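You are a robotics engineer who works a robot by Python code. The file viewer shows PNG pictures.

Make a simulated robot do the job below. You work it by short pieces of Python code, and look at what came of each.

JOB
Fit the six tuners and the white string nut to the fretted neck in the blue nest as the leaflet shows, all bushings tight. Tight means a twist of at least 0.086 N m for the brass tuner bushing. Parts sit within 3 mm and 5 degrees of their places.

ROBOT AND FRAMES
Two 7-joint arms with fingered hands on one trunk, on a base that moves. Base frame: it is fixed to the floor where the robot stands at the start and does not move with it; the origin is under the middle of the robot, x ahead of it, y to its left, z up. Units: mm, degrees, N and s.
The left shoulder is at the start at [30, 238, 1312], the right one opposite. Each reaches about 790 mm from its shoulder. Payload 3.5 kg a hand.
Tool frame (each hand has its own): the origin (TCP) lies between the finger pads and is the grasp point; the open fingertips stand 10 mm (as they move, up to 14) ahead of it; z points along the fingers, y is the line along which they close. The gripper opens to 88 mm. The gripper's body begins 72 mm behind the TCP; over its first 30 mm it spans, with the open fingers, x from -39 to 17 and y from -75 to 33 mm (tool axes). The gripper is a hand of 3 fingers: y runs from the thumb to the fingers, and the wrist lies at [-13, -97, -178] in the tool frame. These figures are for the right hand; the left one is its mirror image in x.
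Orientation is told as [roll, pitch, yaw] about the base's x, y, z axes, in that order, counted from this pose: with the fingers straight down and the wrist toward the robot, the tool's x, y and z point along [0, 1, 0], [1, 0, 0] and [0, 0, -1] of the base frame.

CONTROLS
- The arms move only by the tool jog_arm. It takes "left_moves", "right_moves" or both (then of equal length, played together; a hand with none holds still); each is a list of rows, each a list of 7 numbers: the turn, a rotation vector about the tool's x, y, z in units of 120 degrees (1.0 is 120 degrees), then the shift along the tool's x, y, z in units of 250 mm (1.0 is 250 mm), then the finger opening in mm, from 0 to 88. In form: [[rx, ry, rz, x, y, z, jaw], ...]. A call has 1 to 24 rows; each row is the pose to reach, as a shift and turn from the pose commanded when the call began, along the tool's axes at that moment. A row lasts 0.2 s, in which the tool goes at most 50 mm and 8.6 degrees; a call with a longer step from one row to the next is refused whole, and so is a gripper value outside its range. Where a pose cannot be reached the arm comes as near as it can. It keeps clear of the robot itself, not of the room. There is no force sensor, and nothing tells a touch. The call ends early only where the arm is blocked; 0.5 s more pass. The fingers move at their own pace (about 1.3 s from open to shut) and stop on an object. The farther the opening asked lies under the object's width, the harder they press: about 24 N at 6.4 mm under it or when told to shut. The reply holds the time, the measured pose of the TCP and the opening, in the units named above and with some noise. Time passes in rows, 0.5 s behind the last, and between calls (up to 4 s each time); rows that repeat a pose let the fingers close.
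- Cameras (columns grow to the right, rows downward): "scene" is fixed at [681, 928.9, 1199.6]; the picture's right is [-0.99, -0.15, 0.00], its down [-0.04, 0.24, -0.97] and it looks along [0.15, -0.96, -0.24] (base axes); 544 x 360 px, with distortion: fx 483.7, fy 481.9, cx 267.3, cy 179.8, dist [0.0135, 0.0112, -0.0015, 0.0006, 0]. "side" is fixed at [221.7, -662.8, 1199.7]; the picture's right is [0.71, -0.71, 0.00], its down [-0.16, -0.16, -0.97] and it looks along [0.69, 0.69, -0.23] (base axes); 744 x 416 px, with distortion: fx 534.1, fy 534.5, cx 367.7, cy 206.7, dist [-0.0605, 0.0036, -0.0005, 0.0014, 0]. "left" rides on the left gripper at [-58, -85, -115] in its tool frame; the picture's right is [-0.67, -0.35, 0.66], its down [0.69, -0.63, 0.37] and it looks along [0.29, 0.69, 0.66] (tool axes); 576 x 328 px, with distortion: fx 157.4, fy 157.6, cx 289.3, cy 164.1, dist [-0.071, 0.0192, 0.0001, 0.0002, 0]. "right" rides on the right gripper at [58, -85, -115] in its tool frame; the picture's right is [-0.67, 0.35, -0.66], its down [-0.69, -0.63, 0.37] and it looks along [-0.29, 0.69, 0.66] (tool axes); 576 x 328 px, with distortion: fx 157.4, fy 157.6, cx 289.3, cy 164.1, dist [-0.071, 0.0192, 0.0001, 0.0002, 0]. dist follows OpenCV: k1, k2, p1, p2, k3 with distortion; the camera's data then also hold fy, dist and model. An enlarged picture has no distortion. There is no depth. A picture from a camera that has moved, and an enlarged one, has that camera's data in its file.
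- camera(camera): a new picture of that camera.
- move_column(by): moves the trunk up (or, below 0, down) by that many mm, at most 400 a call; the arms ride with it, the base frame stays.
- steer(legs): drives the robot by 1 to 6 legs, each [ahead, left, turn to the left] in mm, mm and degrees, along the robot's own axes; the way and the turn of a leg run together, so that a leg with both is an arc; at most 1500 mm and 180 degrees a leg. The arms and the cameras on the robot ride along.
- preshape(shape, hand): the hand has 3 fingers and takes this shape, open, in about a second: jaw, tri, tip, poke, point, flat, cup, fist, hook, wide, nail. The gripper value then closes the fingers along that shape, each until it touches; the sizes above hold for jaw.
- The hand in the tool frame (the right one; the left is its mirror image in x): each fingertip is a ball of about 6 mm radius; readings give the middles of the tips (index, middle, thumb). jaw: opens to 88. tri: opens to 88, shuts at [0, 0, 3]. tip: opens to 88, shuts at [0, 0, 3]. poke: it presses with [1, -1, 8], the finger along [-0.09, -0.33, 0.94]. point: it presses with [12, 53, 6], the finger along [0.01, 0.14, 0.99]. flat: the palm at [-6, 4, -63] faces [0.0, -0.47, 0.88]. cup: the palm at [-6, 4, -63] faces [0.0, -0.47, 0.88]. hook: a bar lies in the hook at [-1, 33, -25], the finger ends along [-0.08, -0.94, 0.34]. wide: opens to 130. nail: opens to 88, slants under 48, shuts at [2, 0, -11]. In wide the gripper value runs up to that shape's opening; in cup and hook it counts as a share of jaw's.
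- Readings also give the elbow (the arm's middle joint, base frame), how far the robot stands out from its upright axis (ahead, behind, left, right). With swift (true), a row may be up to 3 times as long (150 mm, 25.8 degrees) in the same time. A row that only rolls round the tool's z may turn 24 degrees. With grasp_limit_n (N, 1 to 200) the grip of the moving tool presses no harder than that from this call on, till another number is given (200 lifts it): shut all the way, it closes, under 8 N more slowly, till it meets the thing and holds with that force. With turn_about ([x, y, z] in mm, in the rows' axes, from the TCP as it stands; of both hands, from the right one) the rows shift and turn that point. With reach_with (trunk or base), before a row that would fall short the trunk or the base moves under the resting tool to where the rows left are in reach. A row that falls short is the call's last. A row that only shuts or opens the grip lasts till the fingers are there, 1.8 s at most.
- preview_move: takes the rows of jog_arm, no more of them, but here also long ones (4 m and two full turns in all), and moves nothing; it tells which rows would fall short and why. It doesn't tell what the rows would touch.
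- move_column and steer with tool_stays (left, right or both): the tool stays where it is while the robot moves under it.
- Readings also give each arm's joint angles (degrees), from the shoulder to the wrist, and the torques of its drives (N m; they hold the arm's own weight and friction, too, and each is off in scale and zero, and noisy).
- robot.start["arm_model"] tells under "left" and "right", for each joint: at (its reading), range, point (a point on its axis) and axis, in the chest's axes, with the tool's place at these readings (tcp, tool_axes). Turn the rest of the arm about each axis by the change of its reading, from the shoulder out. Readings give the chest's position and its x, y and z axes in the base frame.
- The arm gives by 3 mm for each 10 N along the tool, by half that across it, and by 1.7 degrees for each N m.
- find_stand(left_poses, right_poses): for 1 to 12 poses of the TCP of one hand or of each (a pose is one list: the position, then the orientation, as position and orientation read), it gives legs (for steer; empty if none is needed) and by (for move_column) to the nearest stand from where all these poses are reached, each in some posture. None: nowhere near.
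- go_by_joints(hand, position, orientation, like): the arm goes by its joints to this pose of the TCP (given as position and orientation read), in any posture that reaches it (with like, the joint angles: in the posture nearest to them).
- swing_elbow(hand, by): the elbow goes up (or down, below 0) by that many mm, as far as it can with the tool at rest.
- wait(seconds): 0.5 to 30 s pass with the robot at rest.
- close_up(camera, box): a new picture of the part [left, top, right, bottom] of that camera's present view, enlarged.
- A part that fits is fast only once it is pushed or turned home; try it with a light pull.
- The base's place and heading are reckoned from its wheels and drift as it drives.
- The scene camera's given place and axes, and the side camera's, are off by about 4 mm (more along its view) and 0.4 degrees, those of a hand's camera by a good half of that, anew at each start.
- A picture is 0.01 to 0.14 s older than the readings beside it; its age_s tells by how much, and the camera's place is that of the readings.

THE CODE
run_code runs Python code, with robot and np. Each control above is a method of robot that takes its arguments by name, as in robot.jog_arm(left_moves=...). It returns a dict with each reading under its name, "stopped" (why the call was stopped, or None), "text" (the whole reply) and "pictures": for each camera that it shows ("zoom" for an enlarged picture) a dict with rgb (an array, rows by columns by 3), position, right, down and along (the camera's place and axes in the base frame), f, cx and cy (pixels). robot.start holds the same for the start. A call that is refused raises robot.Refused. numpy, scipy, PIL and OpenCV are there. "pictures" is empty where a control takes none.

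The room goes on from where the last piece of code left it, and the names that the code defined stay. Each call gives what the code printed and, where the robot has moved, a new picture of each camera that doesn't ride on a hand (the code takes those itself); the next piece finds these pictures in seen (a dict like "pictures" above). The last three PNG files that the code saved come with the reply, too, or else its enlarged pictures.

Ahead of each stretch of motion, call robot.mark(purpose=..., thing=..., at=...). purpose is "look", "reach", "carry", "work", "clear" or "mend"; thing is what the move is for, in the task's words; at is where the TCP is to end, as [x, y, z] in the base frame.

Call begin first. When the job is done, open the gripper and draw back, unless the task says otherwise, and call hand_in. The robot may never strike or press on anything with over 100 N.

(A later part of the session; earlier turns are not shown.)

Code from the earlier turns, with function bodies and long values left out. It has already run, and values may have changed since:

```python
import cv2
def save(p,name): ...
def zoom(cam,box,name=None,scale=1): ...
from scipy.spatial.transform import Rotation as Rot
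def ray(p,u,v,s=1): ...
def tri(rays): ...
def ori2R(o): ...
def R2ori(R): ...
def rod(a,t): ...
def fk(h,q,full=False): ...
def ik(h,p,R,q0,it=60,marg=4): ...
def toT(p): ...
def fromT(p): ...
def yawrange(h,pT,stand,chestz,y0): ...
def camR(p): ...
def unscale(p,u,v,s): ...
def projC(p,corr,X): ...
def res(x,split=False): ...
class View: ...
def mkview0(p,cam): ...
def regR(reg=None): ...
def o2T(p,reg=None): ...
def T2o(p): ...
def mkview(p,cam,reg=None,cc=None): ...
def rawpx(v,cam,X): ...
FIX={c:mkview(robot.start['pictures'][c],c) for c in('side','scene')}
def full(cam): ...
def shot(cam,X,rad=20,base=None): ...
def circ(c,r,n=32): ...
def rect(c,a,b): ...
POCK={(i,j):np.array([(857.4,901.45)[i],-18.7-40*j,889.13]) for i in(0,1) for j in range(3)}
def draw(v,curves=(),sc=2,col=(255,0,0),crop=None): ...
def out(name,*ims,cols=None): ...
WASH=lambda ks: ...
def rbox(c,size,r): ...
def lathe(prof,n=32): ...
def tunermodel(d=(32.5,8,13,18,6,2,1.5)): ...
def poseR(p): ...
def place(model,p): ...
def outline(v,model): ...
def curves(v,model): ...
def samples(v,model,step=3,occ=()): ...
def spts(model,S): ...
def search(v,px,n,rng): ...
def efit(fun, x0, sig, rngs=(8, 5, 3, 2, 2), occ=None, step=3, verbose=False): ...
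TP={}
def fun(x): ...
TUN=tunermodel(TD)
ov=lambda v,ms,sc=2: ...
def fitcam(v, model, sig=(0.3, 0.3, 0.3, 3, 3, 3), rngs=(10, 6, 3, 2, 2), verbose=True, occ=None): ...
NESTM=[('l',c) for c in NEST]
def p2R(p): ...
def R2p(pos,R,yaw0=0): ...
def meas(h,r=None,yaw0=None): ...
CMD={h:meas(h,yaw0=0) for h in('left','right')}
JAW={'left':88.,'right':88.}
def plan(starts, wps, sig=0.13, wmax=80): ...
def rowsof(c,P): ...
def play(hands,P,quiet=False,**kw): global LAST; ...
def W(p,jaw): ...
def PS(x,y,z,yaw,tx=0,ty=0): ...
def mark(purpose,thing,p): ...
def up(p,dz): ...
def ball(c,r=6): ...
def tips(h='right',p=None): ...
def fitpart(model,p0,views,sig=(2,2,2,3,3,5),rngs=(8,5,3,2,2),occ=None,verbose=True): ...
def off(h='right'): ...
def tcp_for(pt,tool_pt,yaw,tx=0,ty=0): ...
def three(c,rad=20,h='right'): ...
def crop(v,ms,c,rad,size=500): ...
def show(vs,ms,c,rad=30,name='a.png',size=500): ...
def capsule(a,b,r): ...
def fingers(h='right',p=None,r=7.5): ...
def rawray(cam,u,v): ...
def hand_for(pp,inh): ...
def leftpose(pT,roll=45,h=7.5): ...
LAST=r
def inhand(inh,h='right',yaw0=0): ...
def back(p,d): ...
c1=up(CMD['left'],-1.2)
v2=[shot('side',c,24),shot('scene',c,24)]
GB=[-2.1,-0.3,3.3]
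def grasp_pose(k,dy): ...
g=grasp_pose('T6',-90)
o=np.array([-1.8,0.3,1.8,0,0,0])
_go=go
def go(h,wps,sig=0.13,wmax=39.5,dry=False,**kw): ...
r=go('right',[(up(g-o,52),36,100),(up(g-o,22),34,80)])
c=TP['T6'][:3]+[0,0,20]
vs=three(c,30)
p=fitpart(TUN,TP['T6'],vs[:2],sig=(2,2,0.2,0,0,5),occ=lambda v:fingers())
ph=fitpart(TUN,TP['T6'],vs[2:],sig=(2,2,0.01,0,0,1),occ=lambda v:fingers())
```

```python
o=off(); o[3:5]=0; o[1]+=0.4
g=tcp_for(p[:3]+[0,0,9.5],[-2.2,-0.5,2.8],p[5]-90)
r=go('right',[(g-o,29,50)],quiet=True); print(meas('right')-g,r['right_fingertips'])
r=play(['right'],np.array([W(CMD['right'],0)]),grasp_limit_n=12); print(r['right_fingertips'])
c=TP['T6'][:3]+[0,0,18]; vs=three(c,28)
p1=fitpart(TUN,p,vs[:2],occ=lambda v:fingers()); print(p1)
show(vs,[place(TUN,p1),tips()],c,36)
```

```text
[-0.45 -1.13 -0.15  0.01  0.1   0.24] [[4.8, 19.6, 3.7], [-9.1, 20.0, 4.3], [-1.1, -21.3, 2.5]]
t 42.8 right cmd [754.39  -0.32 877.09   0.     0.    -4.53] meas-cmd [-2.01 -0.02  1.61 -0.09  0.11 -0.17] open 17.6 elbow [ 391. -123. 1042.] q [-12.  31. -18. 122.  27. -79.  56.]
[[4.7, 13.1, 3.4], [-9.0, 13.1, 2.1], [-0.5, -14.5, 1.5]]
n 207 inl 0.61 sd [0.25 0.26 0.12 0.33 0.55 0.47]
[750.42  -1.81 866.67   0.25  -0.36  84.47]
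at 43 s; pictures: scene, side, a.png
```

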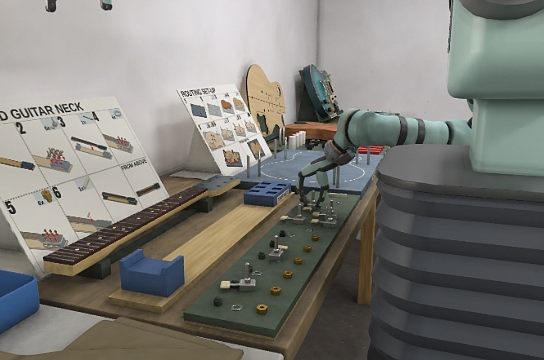

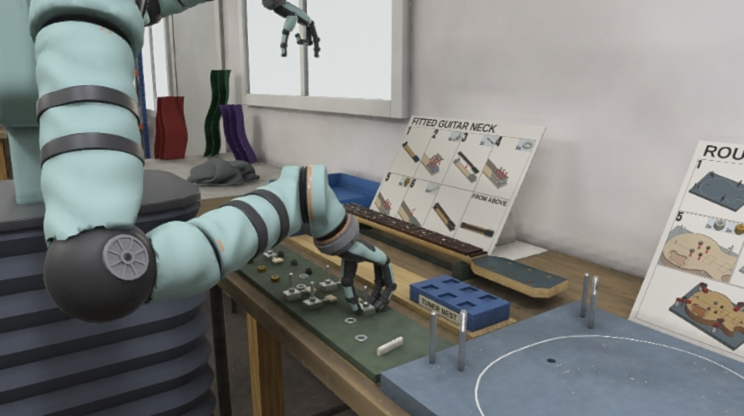

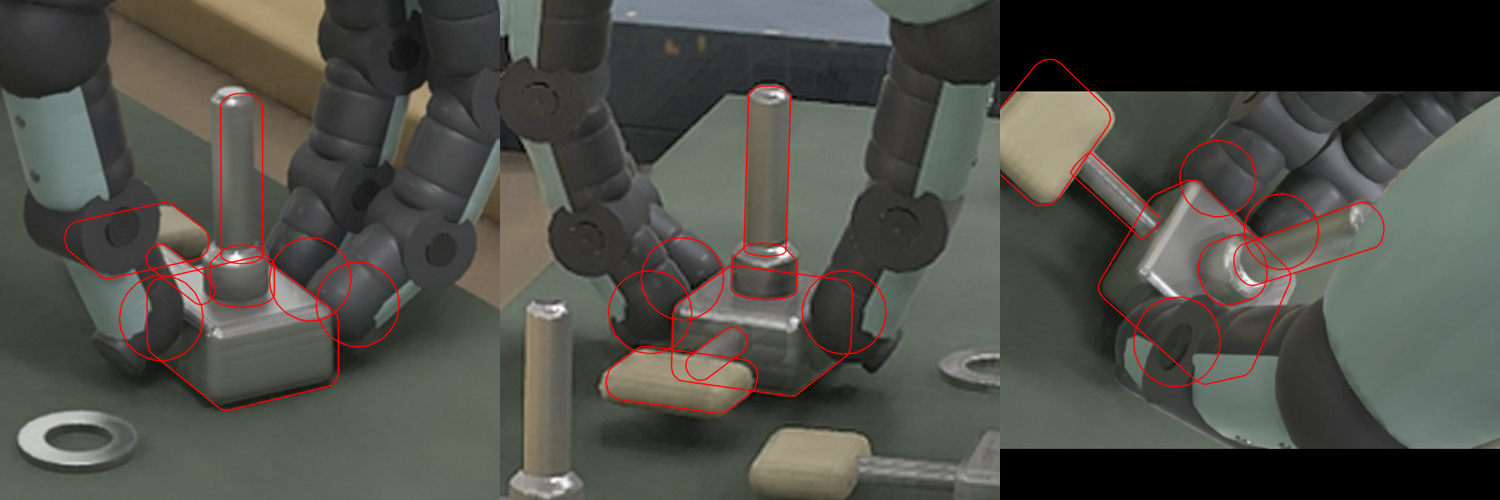

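```python
p1=fitpart(TUN,p1+[0,0,0,-2,0,1],vs[:2],sig=(2,2,1,4,4,5),rngs=(8,6,4,3,2,2),occ=lambda v:fingers()); print(p1)
def setinh(pp,h='right'):
    m=meas(h); return (p2R(m).T@(pp[:3]-m[:3]),p2R(m).T@poseR(pp))
def hand_for(pp,inh,y0=None):
    R=poseR(pp)@inh[1].T; return R2p(pp[:3]-R@inh[0],R,pp[5] if y0 is None else y0)
INH=setinh(p1); print(INH[0])
goal=PS(*POCK[0,0][:2],889.3,180); hg=hand_for(goal,INH,90); print(hg)
o=np.array([-1.8,0,1.6,0,0,0]); mark('carry','tuner',hg)
r=go('right',[(up(CMD['right'],30),0,90),(up(hg-o,22),0,150),(up(hg-o,4),0,50)])
print(r['right_fingertips'])
def fit_held(model,pp,vs,land,sig=(2,2,2,3,3,4),rngs=(10,7,5,3,2,2),other=(),h='right',verbose=True):
    c=pp[:3].copy(); fo=fingers(h)
    def f(x):
        m=place(model,x[:6]); R=Rot.from_rotvec(np.radians(x[9:12])).as_matrix(); res=[]
        for v in vs:
            if v.cam in FIX: res.append((v,m))
            else: res.append((v,[(k,(a-c)@R.T+c+x[6:9]) for k,a in m+land]))
        return res
    x=efit(f,np.r_[pp,np.zeros(6)],list(sig)+[1.2]*3+[0.2]*3,rngs,occ=lambda v:fo+list(other))
    if verbose: print('fit',x[:6],'sd',efit.sd[:6],'cam',x[6:],'inl %.2f'%efit.inl)
    fit_held.cam=x[6:]; fit_held.f=f(x)
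    return x[:6]
def showfit(c,rad=36,extra=(),name='a.png',size=500): out(name,*[crop(v,[m]+list(extra),c,rad,size) for v,m in fit_held.f])
pp=inhand(INH,yaw0=180); c=pp[:3]+[0,0,14]; vs=three(c,30)
pp=fit_held(TUN,pp,vs,NESTM); print(pp-goal); showfit(c,40)
```

```text
n 202 inl 0.80 sd [0.2  0.25 0.11 0.34 0.38 0.43]
[750.09  -1.18 867.1   -1.45  -0.5   82.85]
[-1.   -2.19 11.61]
[856.61 -16.4  900.9   -0.77   1.27  92.45]
t 46.9 right cmd [858.41 -16.4  903.3   -0.77   1.27  92.45] meas-cmd [-1.45  0.03  2.2   0.02 -0.1  -0.15] open 16.0 elbow [ 597. -170. 1142.] q [ 31.  48. -34.  74. 120. -90. -55.]
[[5.2, 11.8, 3.3], [-10.8, 12.5, 3.1], [-0.5, -14.5, 1.5]]
fit [858.66 -16.   893.66  -0.68  -0.84 180.13] sd [0.08 0.16 0.12 0.43 0.25 0.29] cam [ 1.   -0.07 -1.37  0.04  0.07 -0.2 ] inl 0.76
[ 1.21  2.7   4.36 -0.68 -0.84  0.13]
at 47 s; pictures: scene, side, a.png
```

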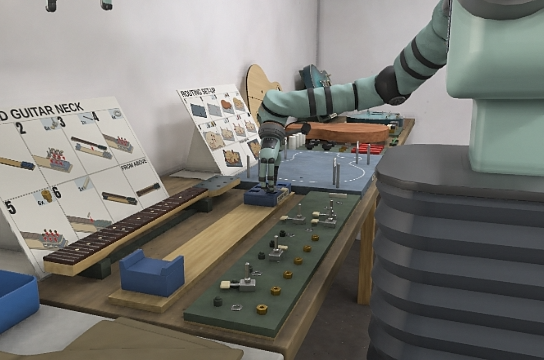

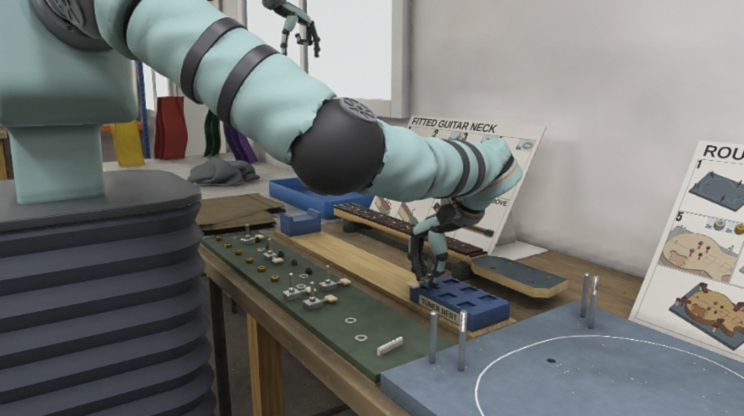

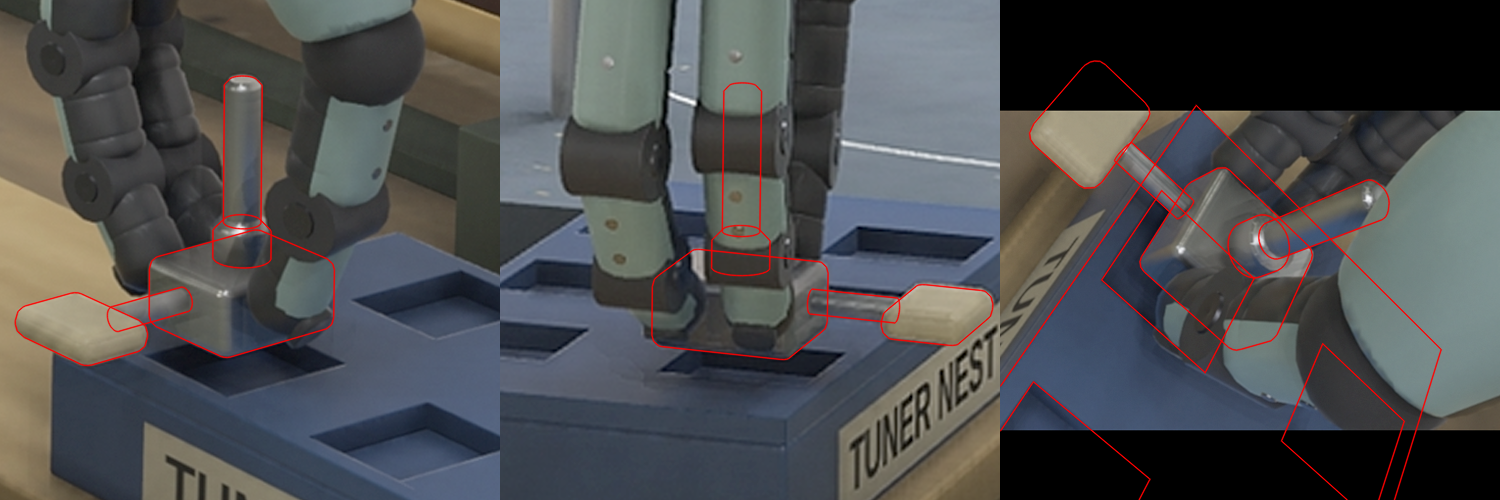

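```python
def corrected(pp,goal,h='right',rot=1.0):
    # commanded pose that takes the held part from pp to goal
    dR=poseR(goal)@poseR(pp).T; dR=Rot.from_rotvec(rot*Rot.from_matrix(dR).as_rotvec()).as_matrix(); c=CMD[h]
    return R2p(goal[:3]+dR@(c[:3]-pp[:3]),dR@p2R(c),c[5])
g1=up(goal,1.2); r=go('right',[(corrected(pp,g1),0,25)])
vs=three(c,30); pp=fit_held(TUN,g1,vs,NESTM,rngs=(7,5,3,2,2)); print(pp-goal,r['right_fingertips']); showfit(c,40)
```

```text
t 47.7 right cmd [857.34 -19.22 900.13  -0.09   2.11  92.33] meas-cmd [-1.4   0.2   1.87  0.1  -0.01 -0.03] open 16.3 elbow [ 601. -170. 1140.] q [ 32.  47. -34.  72. 121. -91. -56.]
fit [857.95 -18.35 890.61  -0.19   0.25 182.31] sd [0.07 0.16 0.14 0.39 0.25 0.28] cam [ 1.06 -0.21 -1.36 -0.02  0.06 -0.09] inl 0.69
[ 0.5   0.35  1.31 -0.19  0.25  2.31] [[5.2, 11.8, 3.3], [-8.8, 13.1, 3.3], [-0.5, -14.5, 1.5]]
at 48 s; pictures: scene, side, a.png
```

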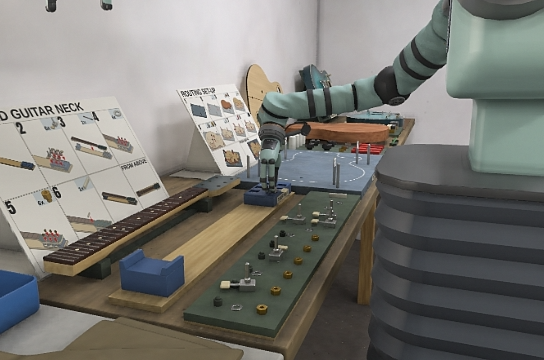

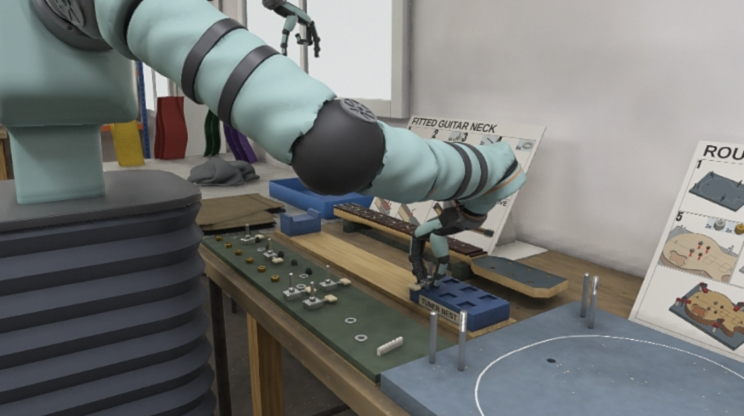

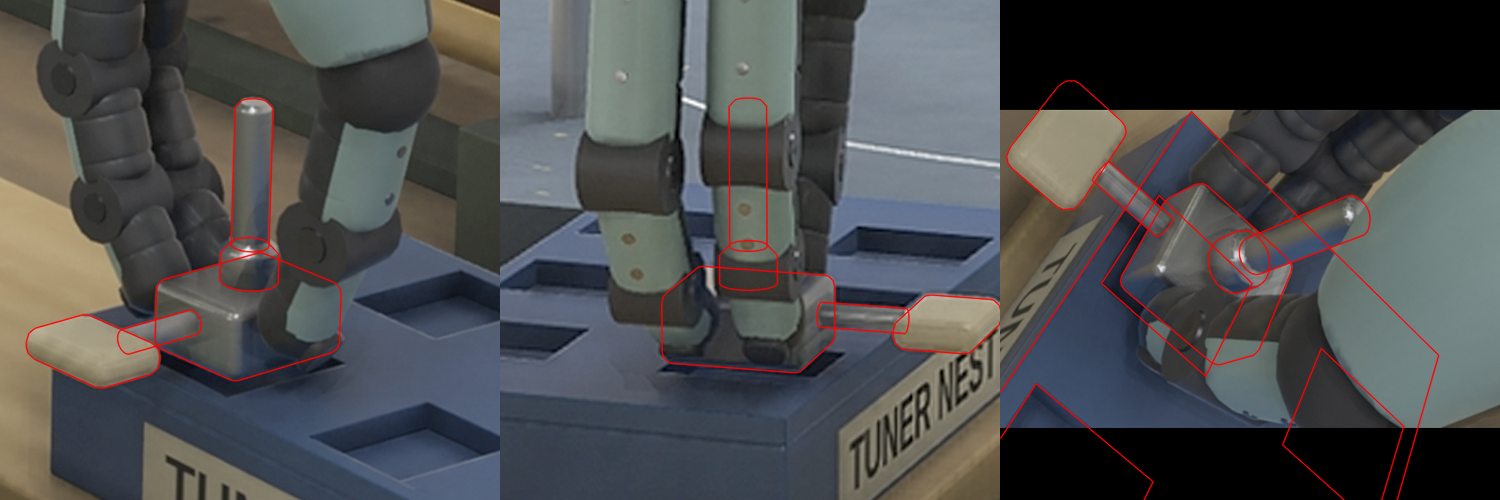

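```python
g1=up(goal,0.8); c1=corrected(pp,g1,rot=0.8)
r=go('right',[(c1,0,25,0.15),(up(c1,-3.2),0,15)])
vs=three(c,30); pp=fit_held(TUN,up(goal,-2),vs,NESTM,rngs=(7,5,3,2,2)); print(pp-goal,r['right_fingertips']); showfit(c,40)
```

```text
t 48.8 right cmd [856.77 -19.57 896.42   0.13   1.91  90.48] meas-cmd [-0.89  0.85  2.78  0.06 -0.21 -0.18] open 16.7 elbow [ 596. -172. 1139.] q [ 30.  48. -33.  73. 120. -89. -55.]
fit [856.88 -19.26 888.9   -2.2   -0.23 181.01] sd [0.12 0.18 0.15 0.43 0.27 0.34] cam [ 0.88 -0.31 -0.73 -0.04  0.02  0.03] inl 0.48
[-0.57 -0.56 -0.4  -2.2  -0.23  1.01] [[5.2, 11.8, 3.3], [-8.8, 13.1, 3.3], [-0.9, -15.2, 2.2]]
at 49 s; pictures: scene, side, a.png
```

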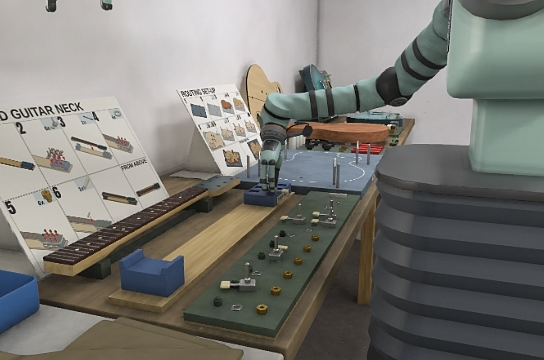

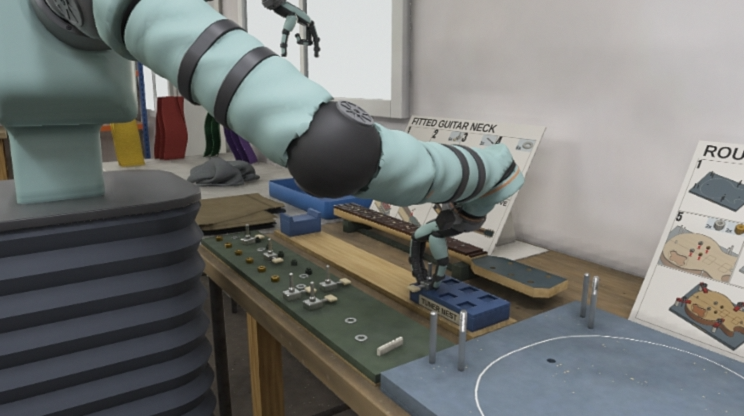

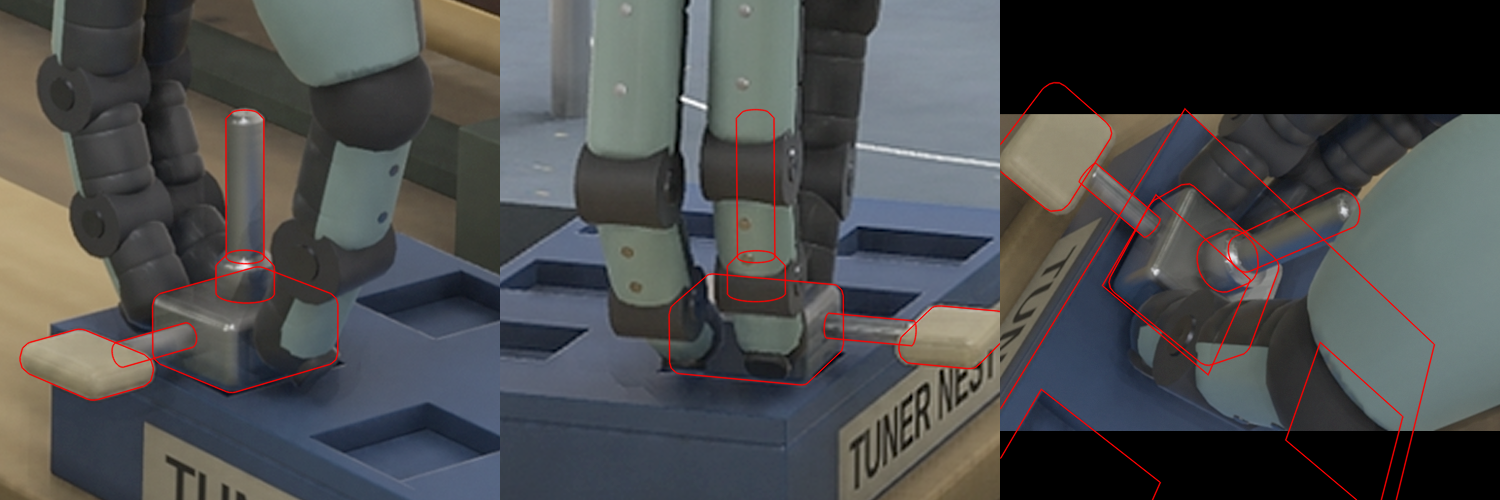

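```python
c1=CMD['right']+[0.6,0.6,-0.3,0,0,-0.6]
r=go('right',[(c1,0,10,0.2)])
vs=three(c,30); pp=fit_held(TUN,up(goal,-1.5),vs,NESTM,rngs=(7,5,3,2,2)); print(pp-goal,r['right_fingertips']); showfit(c,40)
```

```text
t 49.6 right cmd [857.37 -18.97 896.12   0.13   1.91  89.88] meas-cmd [-1.93  1.49  2.58 -0.13 -0.11  0.12] open 15.7 elbow [ 592. -169. 1135.] q [ 30.  48. -33.  73. 120. -89. -55.]
fit [856.76 -19.6  887.78  -2.5   -0.07 180.44] sd [0.09 0.22 0.21 0.61 0.35 0.35] cam [ 1.24  1.02 -0.67  0.05  0.01 -0.15] inl 0.46
[-0.69 -0.9  -1.52 -2.5  -0.07  0.44] [[5.2, 11.8, 3.3], [-8.8, 13.1, 3.3], [0.2, -15.3, 2.6]]
at 50 s; pictures: scene, side, a.png
```

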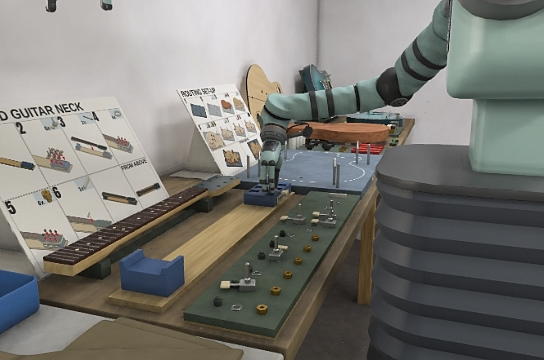

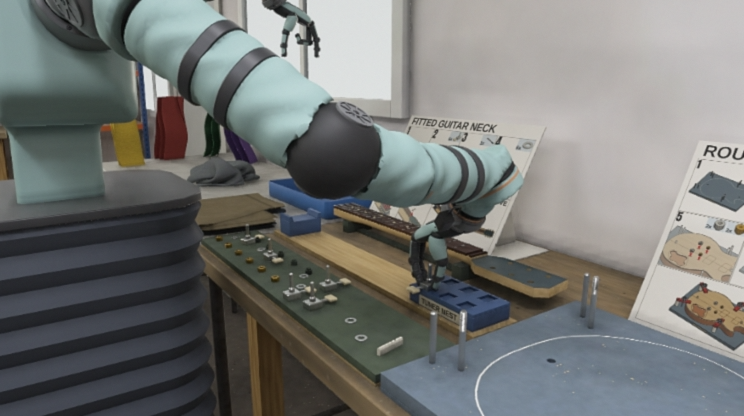

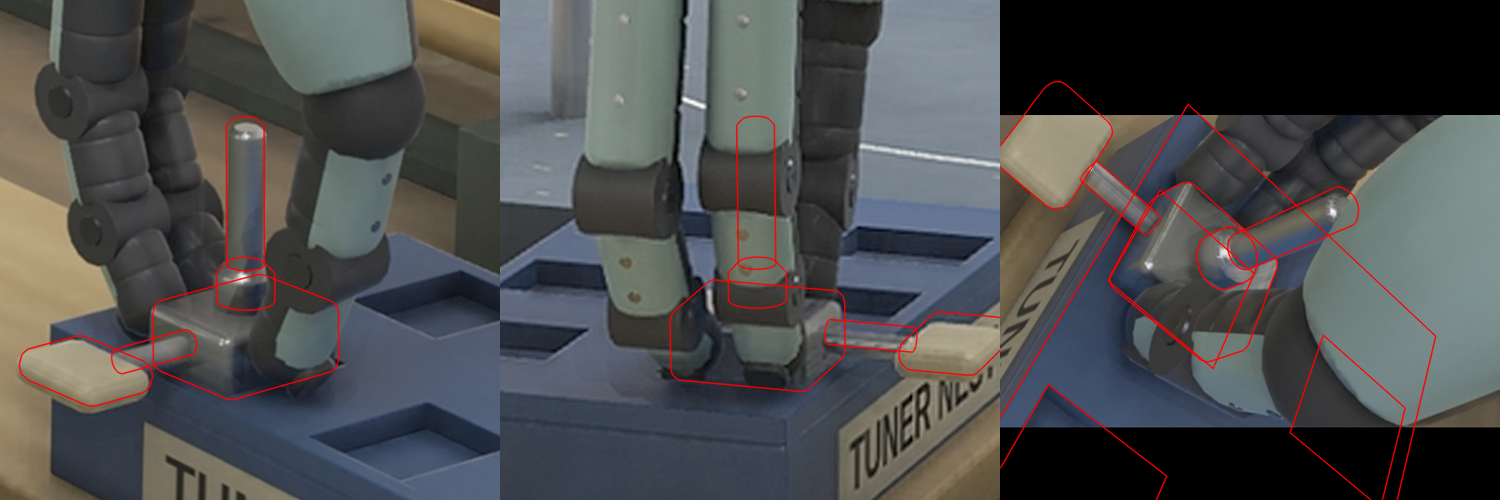

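```python
_samples=samples; ZCUT=[-1e9]
def samples(v,model,step=3,occ=()):
    S=_samples(v,model,step,occ)
    if len(S):
        isl=np.array([model[int(j)][0]=='l' for j in S[:,0]]); S=S[(spts(model,S)[:,2]>ZCUT[0])|isl]
    return S
g5=grasp_pose('T5',90); o=np.array([-1.6,0.3,1.8,0,0,0])
mark('clear','tuner',up(goal,60))
c1=up(CMD['right'],0.5)
r=play(['right'],np.array([W(CMD['right'],26)])); print(r['right_fingertips'])
ZCUT[0]=890; vs=three(c,30); pp=fit_held(TUN,up(goal,-4),vs,NESTM,rngs=(7,5,3,2,2)); print(pp-goal); showfit(c,40)
```

```text
t 50.8 right cmd [857.37 -18.97 896.12   0.13   1.91  89.88] meas-cmd [-2.03  1.47  2.68 -0.12 -0.21 -0.08] open 23.9 elbow [ 592. -169. 1135.] q [ 30.  48. -33.  73. 120. -89. -55.]
[[5.0, 17.4, 3.4], [-8.6, 16.5, 2.2], [0.5, -20.4, 3.3]]
fit [859.41 -16.24 883.95   0.26  -0.51 179.83] sd [0.09 0.21 0.17 0.49 0.34 0.31] cam [-0.68 -1.2   0.5   0.07  0.08 -0.05] inl 0.50
[ 1.96  2.46 -5.35  0.26 -0.51 -0.17]
at 51 s; pictures: scene, side, a.png
```

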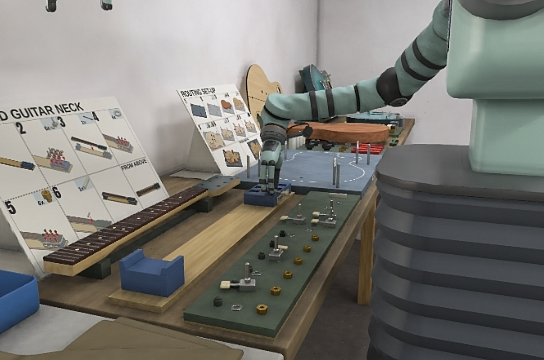

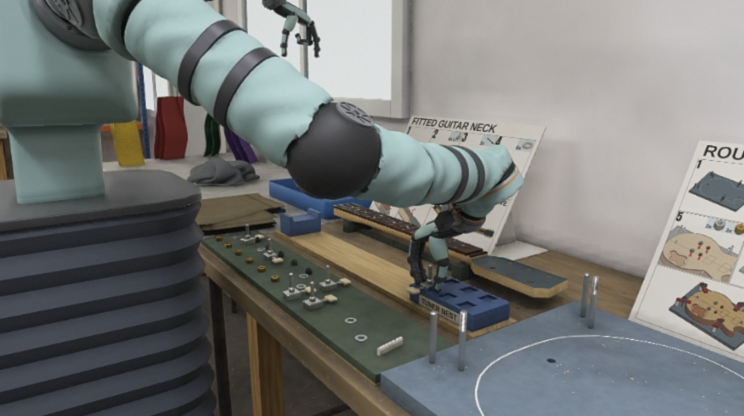

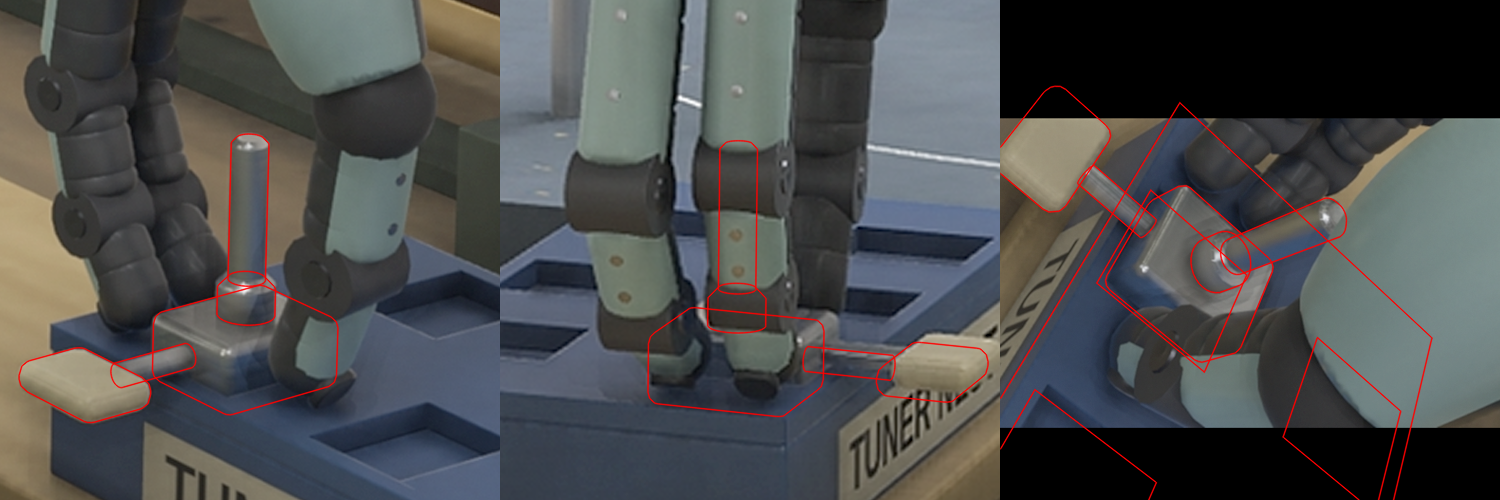

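```python
SEAT={}
def check_seated(key,yaw):
    g=PS(*POCK[key][:2],885.3,yaw); c=g[:3]+[0,0,20]; v=[shot('side',c,26),shot('scene',c,26)]
    z=ZCUT[0]; ZCUT[0]=890
    others=[q for k,m in SEAT.items() if k!=key for q in place(TUN,m)]
    p=fitpart(TUN,g,v,sig=(1,1,1,2,2,2),rngs=(5,3,2,2),verbose=False,occ=lambda v:others); ZCUT[0]=z
    print('seated',key,p-g,'inl %.2f'%efit.inl); SEAT[key]=g
    return [crop(a,[place(TUN,g)],c,36,400) for a in v]
def hover_check(k):
    ZCUT[0]=-1e9
    c=TP[k][:3]+[0,0,20]; vs=three(c,30)
    p=fit_held(TUN,TP[k],vs,[],sig=(1,1,0.1,0,0,2),rngs=(8,5,3,2,2)); print('moved',p-TP[k],LAST['right_fingertips'])
    return p,[crop(v,[m,tips()],c,40,400) for v,m in fit_held.f]
mark('reach','tuner',g5)
r=go('right',[(up(CMD['right'],48),28,100),(up(g5-o,60),34,200),(up(g5-o,22),33,90)])
a=check_seated((0,0),180); p,b=hover_check('T5'); out('a.png',*(a+b),cols=3)
```

```text
t 53.6 right cmd [749.83 111.7  899.65   0.     0.    89.83] meas-cmd [-1.98  1.38  1.55  0.2   0.2  -0.13] open 32.6 elbow [ 543. -173. 1105.] q [ 19.  46. -40. 108.  96. -75. -30.]
seated (0, 0) [ 0.1   0.68 -0.61  0.   -0.06  0.44] inl 0.88
fit [750.25 111.59 866.69   0.     0.    -0.03] sd [0.09 0.15 0.05 0.   0.   0.38] cam [ 0.69 -0.35  0.62 -0.05 -0.06  0.01] inl 0.66
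moved [-0.08 -0.1   0.03  0.    0.    0.15] [[5.1, 23.4, 3.1], [-9.7, 22.0, 3.0], [0.2, -22.5, 3.7]]
at 54 s; pictures: scene, side, a.png
```

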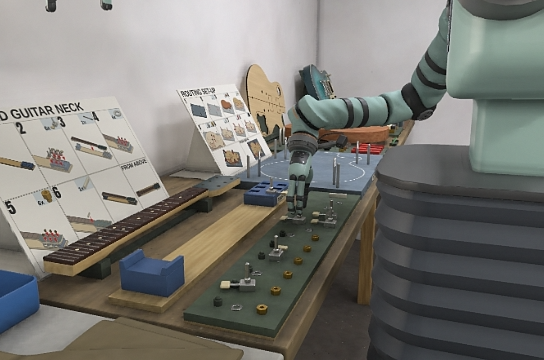

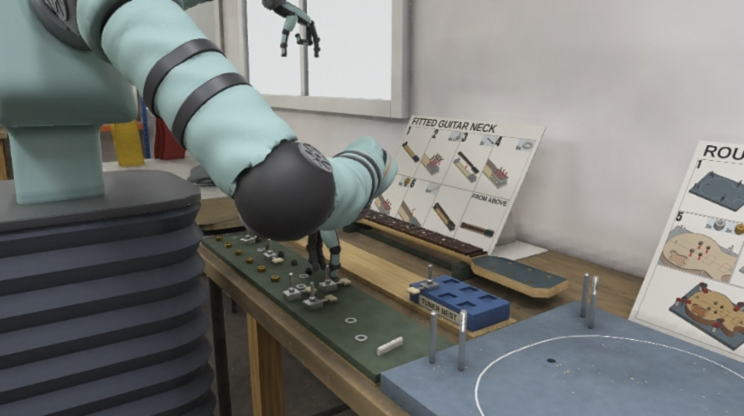

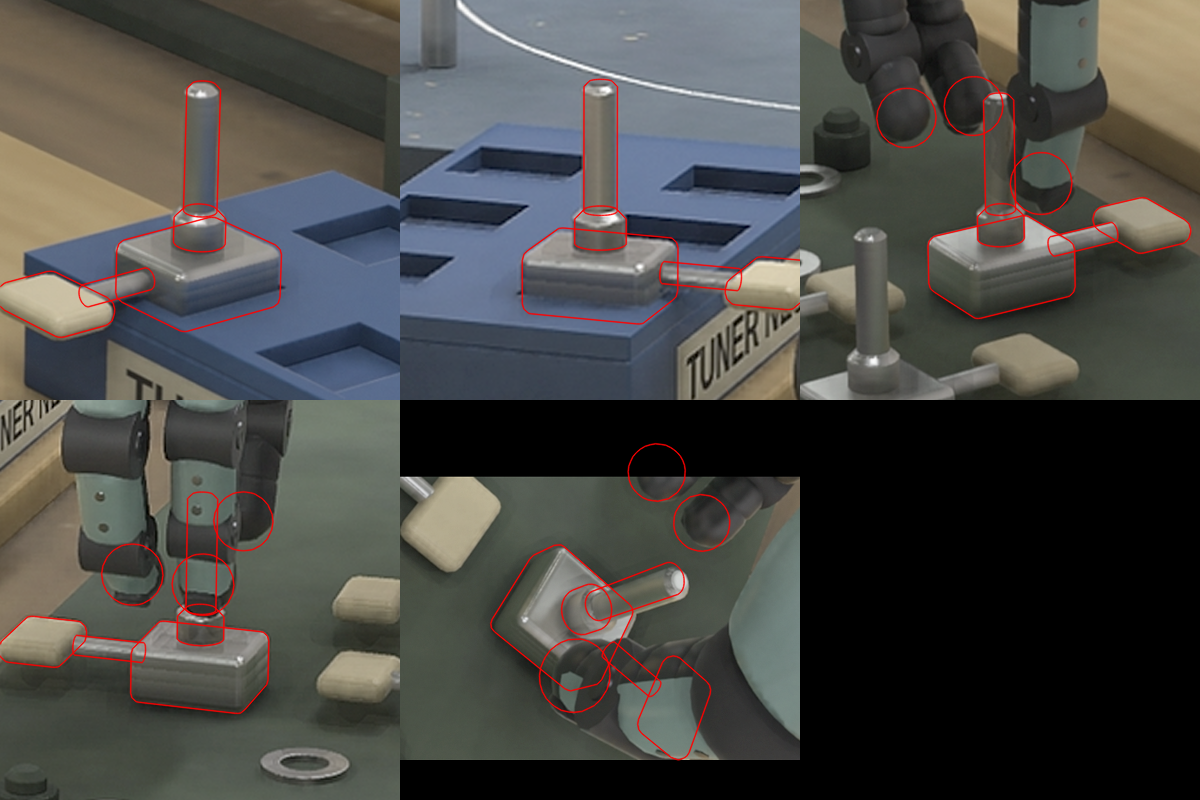

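```python
def pick_tuner(k,p,dy):
    global INH
    o=off(); o[3:5]=0
    g=tcp_for(p[:3]+[0,0,9.8],[-2.2,-1.0,2.8],p[5]+dy)
    mark('reach','tuner',g)
    P=plan([W(CMD['right'],JAW['right'])],[([W(g-o,29)],50)],0.13,39)
    r=play(['right'],np.vstack([P,W(g-o,0)]),grasp_limit_n=12); print(r['right_fingertips'])
    c=p[:3]+[0,0,18]; vs=three(c,30); ZCUT[0]=-1e9
    p1=fit_held(TUN,p,vs,[],rngs=(10,7,5,3,2,2)); INH=setinh(p1); print('in hand',INH[0])
    assert 14<r['right_opening']<22
    return p1
def carry_tuner(key,yaw,hy,zc=940,o=np.array([-1.0,1.5,1.9,0,0,0]),via=None):
    global goal,pp,c
    goal=PS(*POCK[key][:2],889.3,yaw); hg=hand_for(goal,INH,hy); mark('carry','tuner',hg)
    c0=CMD['right']; zt=zc+10
    a=c0.copy(); a[2]=c0[2]+(zt-c0[2])*0.75; b=hg-o; b[2]=zt
    m=(a+b)/2; m[2]=zt+4
    r=go('right',[(a,0,120),(m if via is None else via,0,170),(b,0,170),(up(hg-o,14),0,110),(up(hg-o,2.8),0,40)])
    return look_tuner(inhand(INH,yaw0=yaw))
def seated_models(): return [q for m in SEAT.values() for q in place(TUN,m)]
def look_tuner(p0,rngs=(12,8,5,3,2,2)):
    global pp,c
    c=goal[:3]+[0,0,14]; vs=three(c,32); ZCUT[0]=889.8 if p0[2]<890 else -1e9
    pp=fit_held(TUN,p0,vs,NESTM,rngs=rngs,other=seated_models()); print('err',pp-goal,LAST['right_fingertips']); showfit(c,40,size=450)
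    return pp
p1=pick_tuner('T5',p,90)
pp=carry_tuner((1,2),0,90)
```

```text
t 55.7 right cmd [750.03 111.21 877.74   0.     0.    90.1 ] meas-cmd [-2.78  1.85  2.96  0.2   0.2  -0.4 ] open 17.7 elbow [ 540. -168. 1095.] q [ 18.  45. -40. 104.  94. -74. -34.]
[[4.6, 14.6, 3.2], [-9.4, 14.3, 3.5], [0.2, -14.3, 1.8]]
fit [750.1  112.73 866.83  -0.06   0.14  -2.17] sd [0.12 0.23 0.1  0.46 0.21 0.42] cam [ 1.18 -0.75 -0.09  0.01  0.02 -0.01] inl 0.80
in hand [-2.91 -0.37 13.86]
t 59.0 right cmd [899.6  -99.99 904.06   0.26   0.07  91.87] meas-cmd [-2.92  0.87  2.34  0.05 -0.26  0.03] open 16.6 elbow [ 636. -152. 1161.] q [  40.   46.  -31.   46.  127. -100.  -71.]
fit [900.98 -98.38 893.16  -1.21  -0.07  -0.16] sd [0.11 0.17 0.1  0.41 0.21 0.31] cam [-0.55 -0.46 -1.04 -0.    0.02  0.03] inl 0.69
err [-0.52  0.32  3.86 -1.21 -0.07 -0.16] [[4.5, 14.1, 3.7], [-9.4, 14.3, 3.5], [0.2, -14.3, 1.8]]
at 59 s; pictures: scene, side, a.png
```

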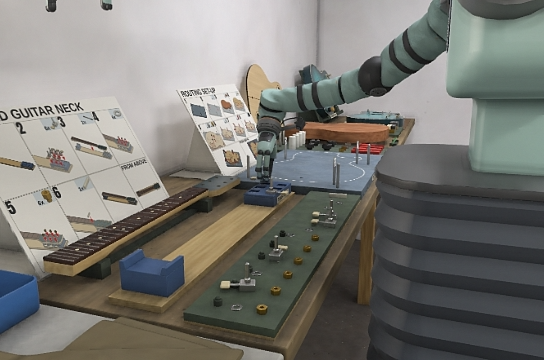

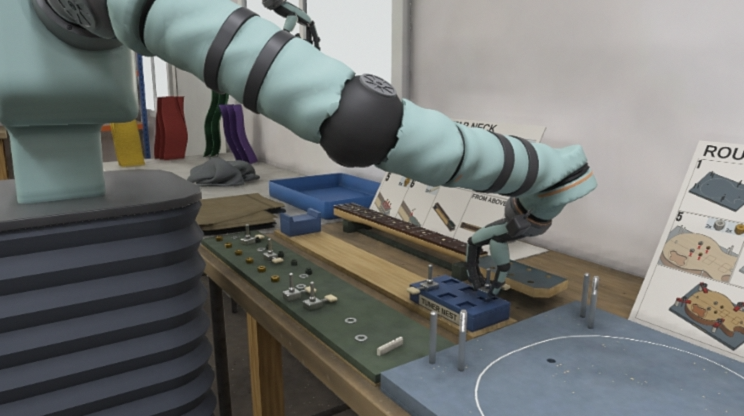

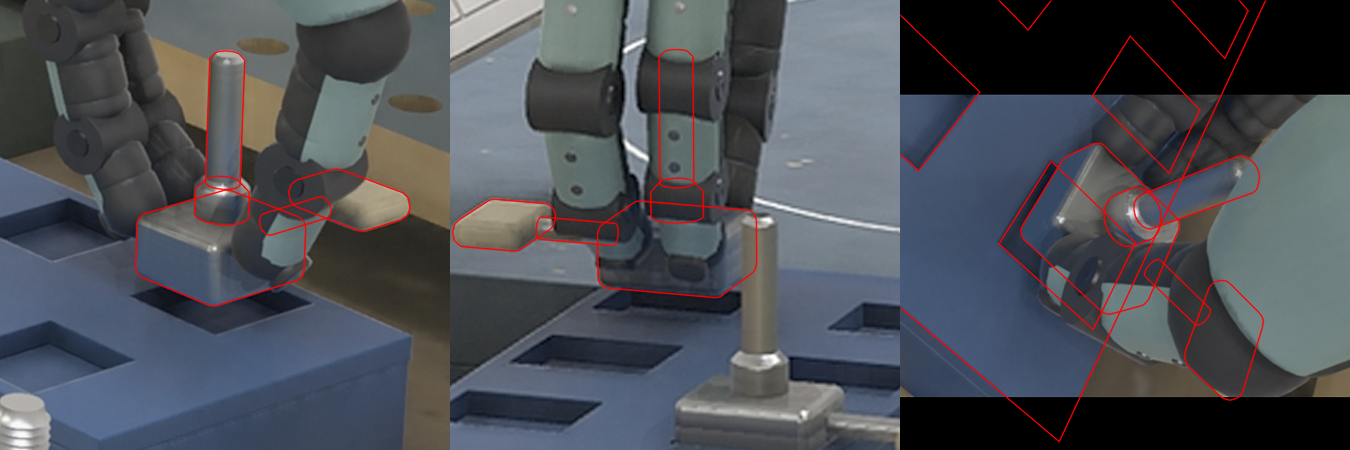

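```python
def lower_tuner(depth=2.8):
    c1=corrected(pp,up(goal,1.0),rot=0.9)
    r=go('right',[(c1,0,20,0.2),(up(c1,-1-depth),0,14)])
    return look_tuner(up(goal,-depth+0.7),rngs=(8,5,3,2,2))
pp=lower_tuner()
```

```text
t 60.1 right cmd [ 900.13 -100.52  897.37    1.35    0.14   92.02] meas-cmd [-2.12 -0.79  3.53  0.06 -0.29 -0.02] open 17.2 elbow [ 642. -149. 1161.] q [  41.   44.  -31.   42.  128. -101.  -74.]
fit [902.28 -99.62 887.48  -2.95  -1.93   2.77] sd [0.5  0.53 0.26 0.82 0.56 1.72] cam [ 0.77  0.29 -1.57  0.01  0.   -0.  ] inl 0.53
err [ 0.78 -0.92 -1.82 -2.95 -1.93  2.77] [[4.5, 14.1, 3.7], [-9.4, 14.3, 3.5], [-0.9, -13.4, 1.1]]
at 60 s; pictures: scene, side, a.png
```

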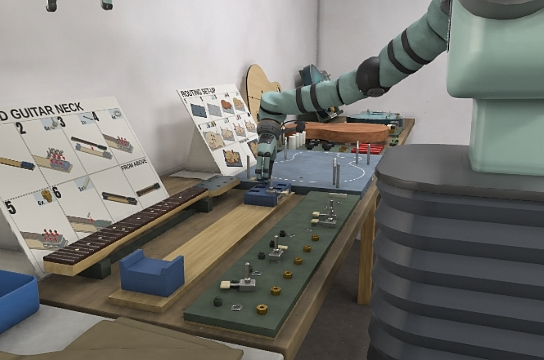

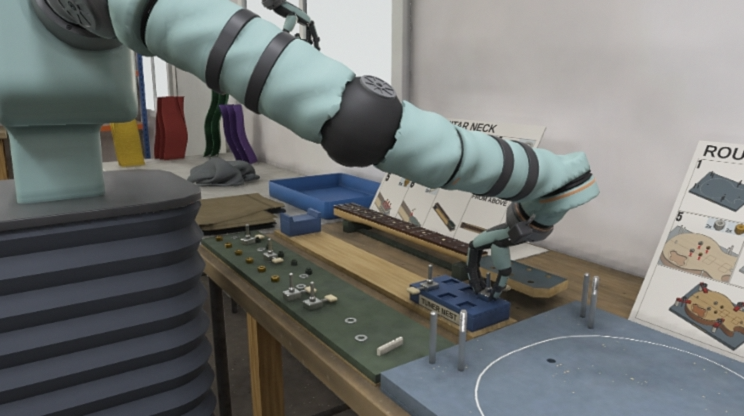

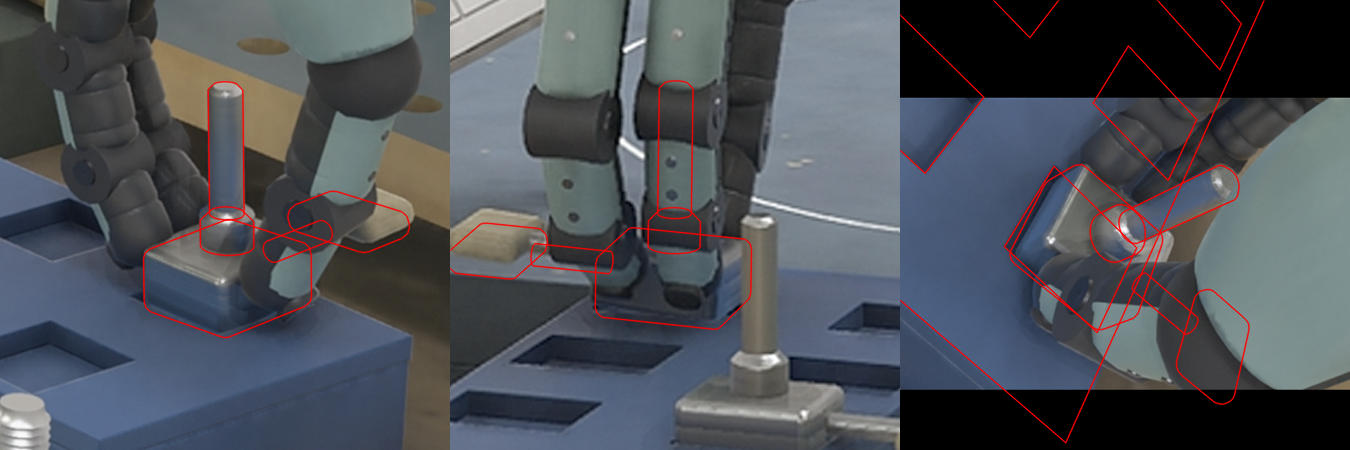

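```python
vs=[v for v,m in fit_held.f]; ZCUT[0]=-1e9
pp=fit_held(TUN,goal+[0,-2,0,-4,-3,0],vs,NESTM,sig=(2,2,1,4,4,4),rngs=(8,6,4,3,2,2),other=seated_models()); print(pp-goal); showfit(c,34)
```

```text
fit [ 900.35 -100.99  890.01   -0.12   -4.52    0.39] sd [0.17 0.33 0.15 0.69 0.32 0.45] cam [ 0.64 -0.08 -0.83  0.01 -0.05  0.06] inl 0.65
[-1.15 -2.29  0.71 -0.12 -4.52  0.39]
at 60 s; pictures: a.png
```

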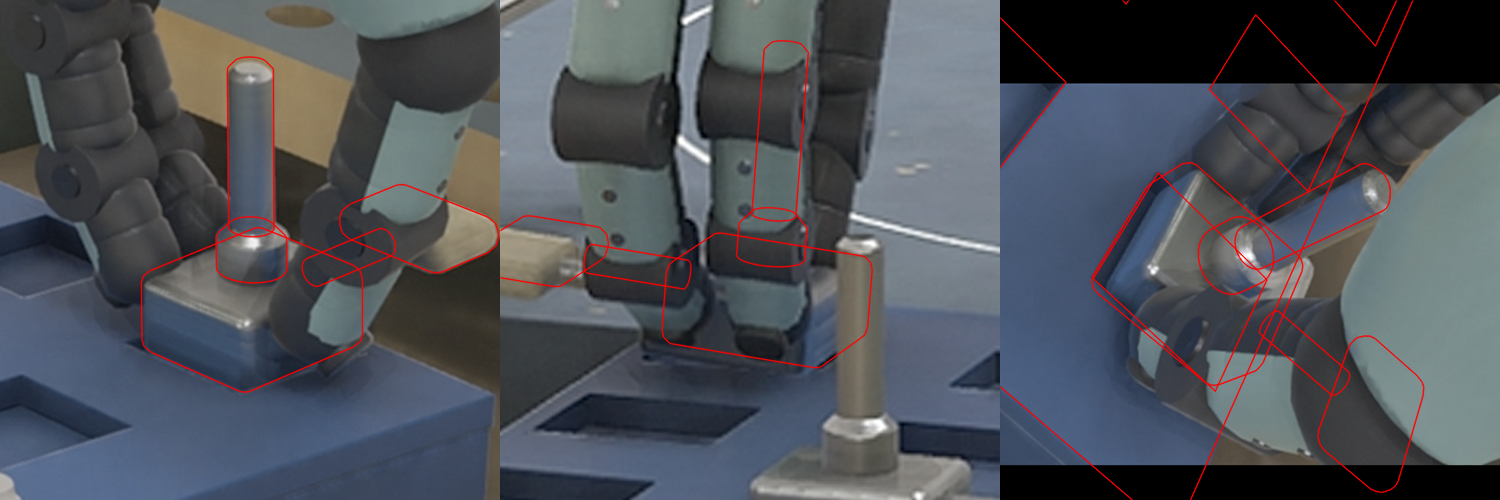

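```python
rng_=np.random.default_rng(0)
def gradimg(v,s):
    key='G%s'%s
    if not hasattr(v,key):
        g=np.sqrt(v.rgb.astype(np.float32)+8)*16; g=cv2.GaussianBlur(g,(0,0),0.8)
        gx=cv2.Sobel(g,cv2.CV_32F,1,0,ksize=3)/8; gy=cv2.Sobel(g,cv2.CV_32F,0,1,ksize=3)/8; L=[]
        for a in np.arange(8)*np.pi/8:
            m=np.linalg.norm(gx*np.cos(a)+gy*np.sin(a),axis=2)-0.7*np.linalg.norm(-gx*np.sin(a)+gy*np.cos(a),axis=2)
            m=np.tanh(np.clip(m-1.0,0,None)/7).astype(np.float32); L.append(cv2.GaussianBlur(m,(0,0),s) if s else m)
        setattr(v,key,np.array(L))
    return getattr(v,key)
def posesR(X): return Rot.from_rotvec(np.radians(np.c_[X[:,3:5],np.zeros(len(X))])).as_matrix()@Rot.from_euler('z',X[:,5:6],degrees=True).as_matrix()
def gscore(data,X,s):
    R=posesR(X); tot=0
    for v,L,ob,shift in data:
        P=np.einsum('nij,kj->nki',R,L)+X[:,None,:3]+(X[:,None,6:9] if shift else 0); px=v.proj(P.reshape(-1,3)).reshape(len(X),-1,2) if shift!=2 else v.proj((L[None]+X[:,None,6:9]).reshape(-1,3)).reshape(len(X),-1,2)
        G=gradimg(v,s); u=np.clip(np.round(px[...,0]).astype(int),0,G.shape[2]-1); w=np.clip(np.round(px[...,1]).astype(int),0,G.shape[1]-1)
        tot=tot+G[ob[None,:],w,u].sum(1)
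    return tot
def gsearch(model,p0,vs,land,sig,occ,camsig=1.0,N=1200,tries=5):
    m=place(model,p0); R=poseR(p0); data=[]
    for v in vs:
        S=samples(v,m,4,occ)
        ob=lambda S:np.round(np.arctan2(S[:,5],S[:,4])/(np.pi/8)).astype(int)%8
        if len(S): data.append((v,(spts(m,S)-p0[:3])@R,ob(S),int(v.cam not in FIX)))
        if v.cam not in FIX and land:
            S=samples(v,land,5,list(occ)+m)
            if len(S): data.append((v,spts(land,S),ob(S),2))
    s0=np.r_[sig,[camsig]*3]+1e-6; x0=np.r_[p0,0,0,0]; best=[]
    for t in range(tries):
        mu=x0+(rng_.normal(size=9)*s0*0.5 if t else 0); C=np.diag((s0*0.9)**2)
        for it,s in enumerate([3,3,3,2,2,2,1,1,1,1,1]):
            X=rng_.multivariate_normal(mu,C,N//2); sc=gscore(data,X,s)-0.6*(((X-x0)/s0)**2).sum(1); e=X[np.argsort(-sc)[:40]]
            mu=e.mean(0); C=0.85*np.cov(e.T)+0.15*C
        best.append((gscore(data,mu[None],1)[0]-0.6*(((mu-x0)/s0)**2).sum(),mu))
    best.sort(key=lambda a:-a[0]); return best[0][1],[round(b[0],1) for b in best]
def fit_held(model,pp,vs,land,sig=(2,2,1.5,3,3,3),rngs=None,other=(),h='right',verbose=True,glob=True):
    c=pp[:3].copy(); fo=fingers(h)+list(other); pp=np.array(pp,float)
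    x0,scs=gsearch(model,pp,vs,land,np.array(sig,float),fo) if glob else (np.r_[pp,0,0,0],[])
    def f(x):
        m=place(model,x[:6]); R=Rot.from_rotvec(np.radians(x[9:12])).as_matrix(); res=[]
        for v in vs:
            if v.cam in FIX: res.append((v,m))
            else: res.append((v,[(k,(a-c)@R.T+c+x[6:9]) for k,a in m+land]))
        return res
    x=efit(f,np.r_[x0,np.zeros(3)],list(sig)+[1.2]*3+[0.2]*3,(3,2,2),occ=lambda v:fo)
    if verbose: print('fit',x[:6],'sd',efit.sd[:6],'cam',x[6:9],'inl %.2f'%efit.inl,np.array(scs))
    fit_held.cam=x[6:]; fit_held.f=f(x)
    return x[:6]
import time; t0=time.time()
pp=fit_held(TUN,goal+[0,-1,0,-2,-1,0],vs,NESTM,other=seated_models()); print(pp-goal,time.time()-t0); showfit(c,34)
```

```text
fit [903.28 -98.72 888.42  -0.43  -4.64   0.77] sd [0.13 0.26 0.12 0.59 0.25 0.39] cam [ 0.73  0.15 -1.36] inl 0.62 [160.1 159.5 158.5 158.1 157.7]
[ 1.78 -0.02 -0.88 -0.43 -4.64  0.77] 6.690244436264038
at 60 s; pictures: a.png
```

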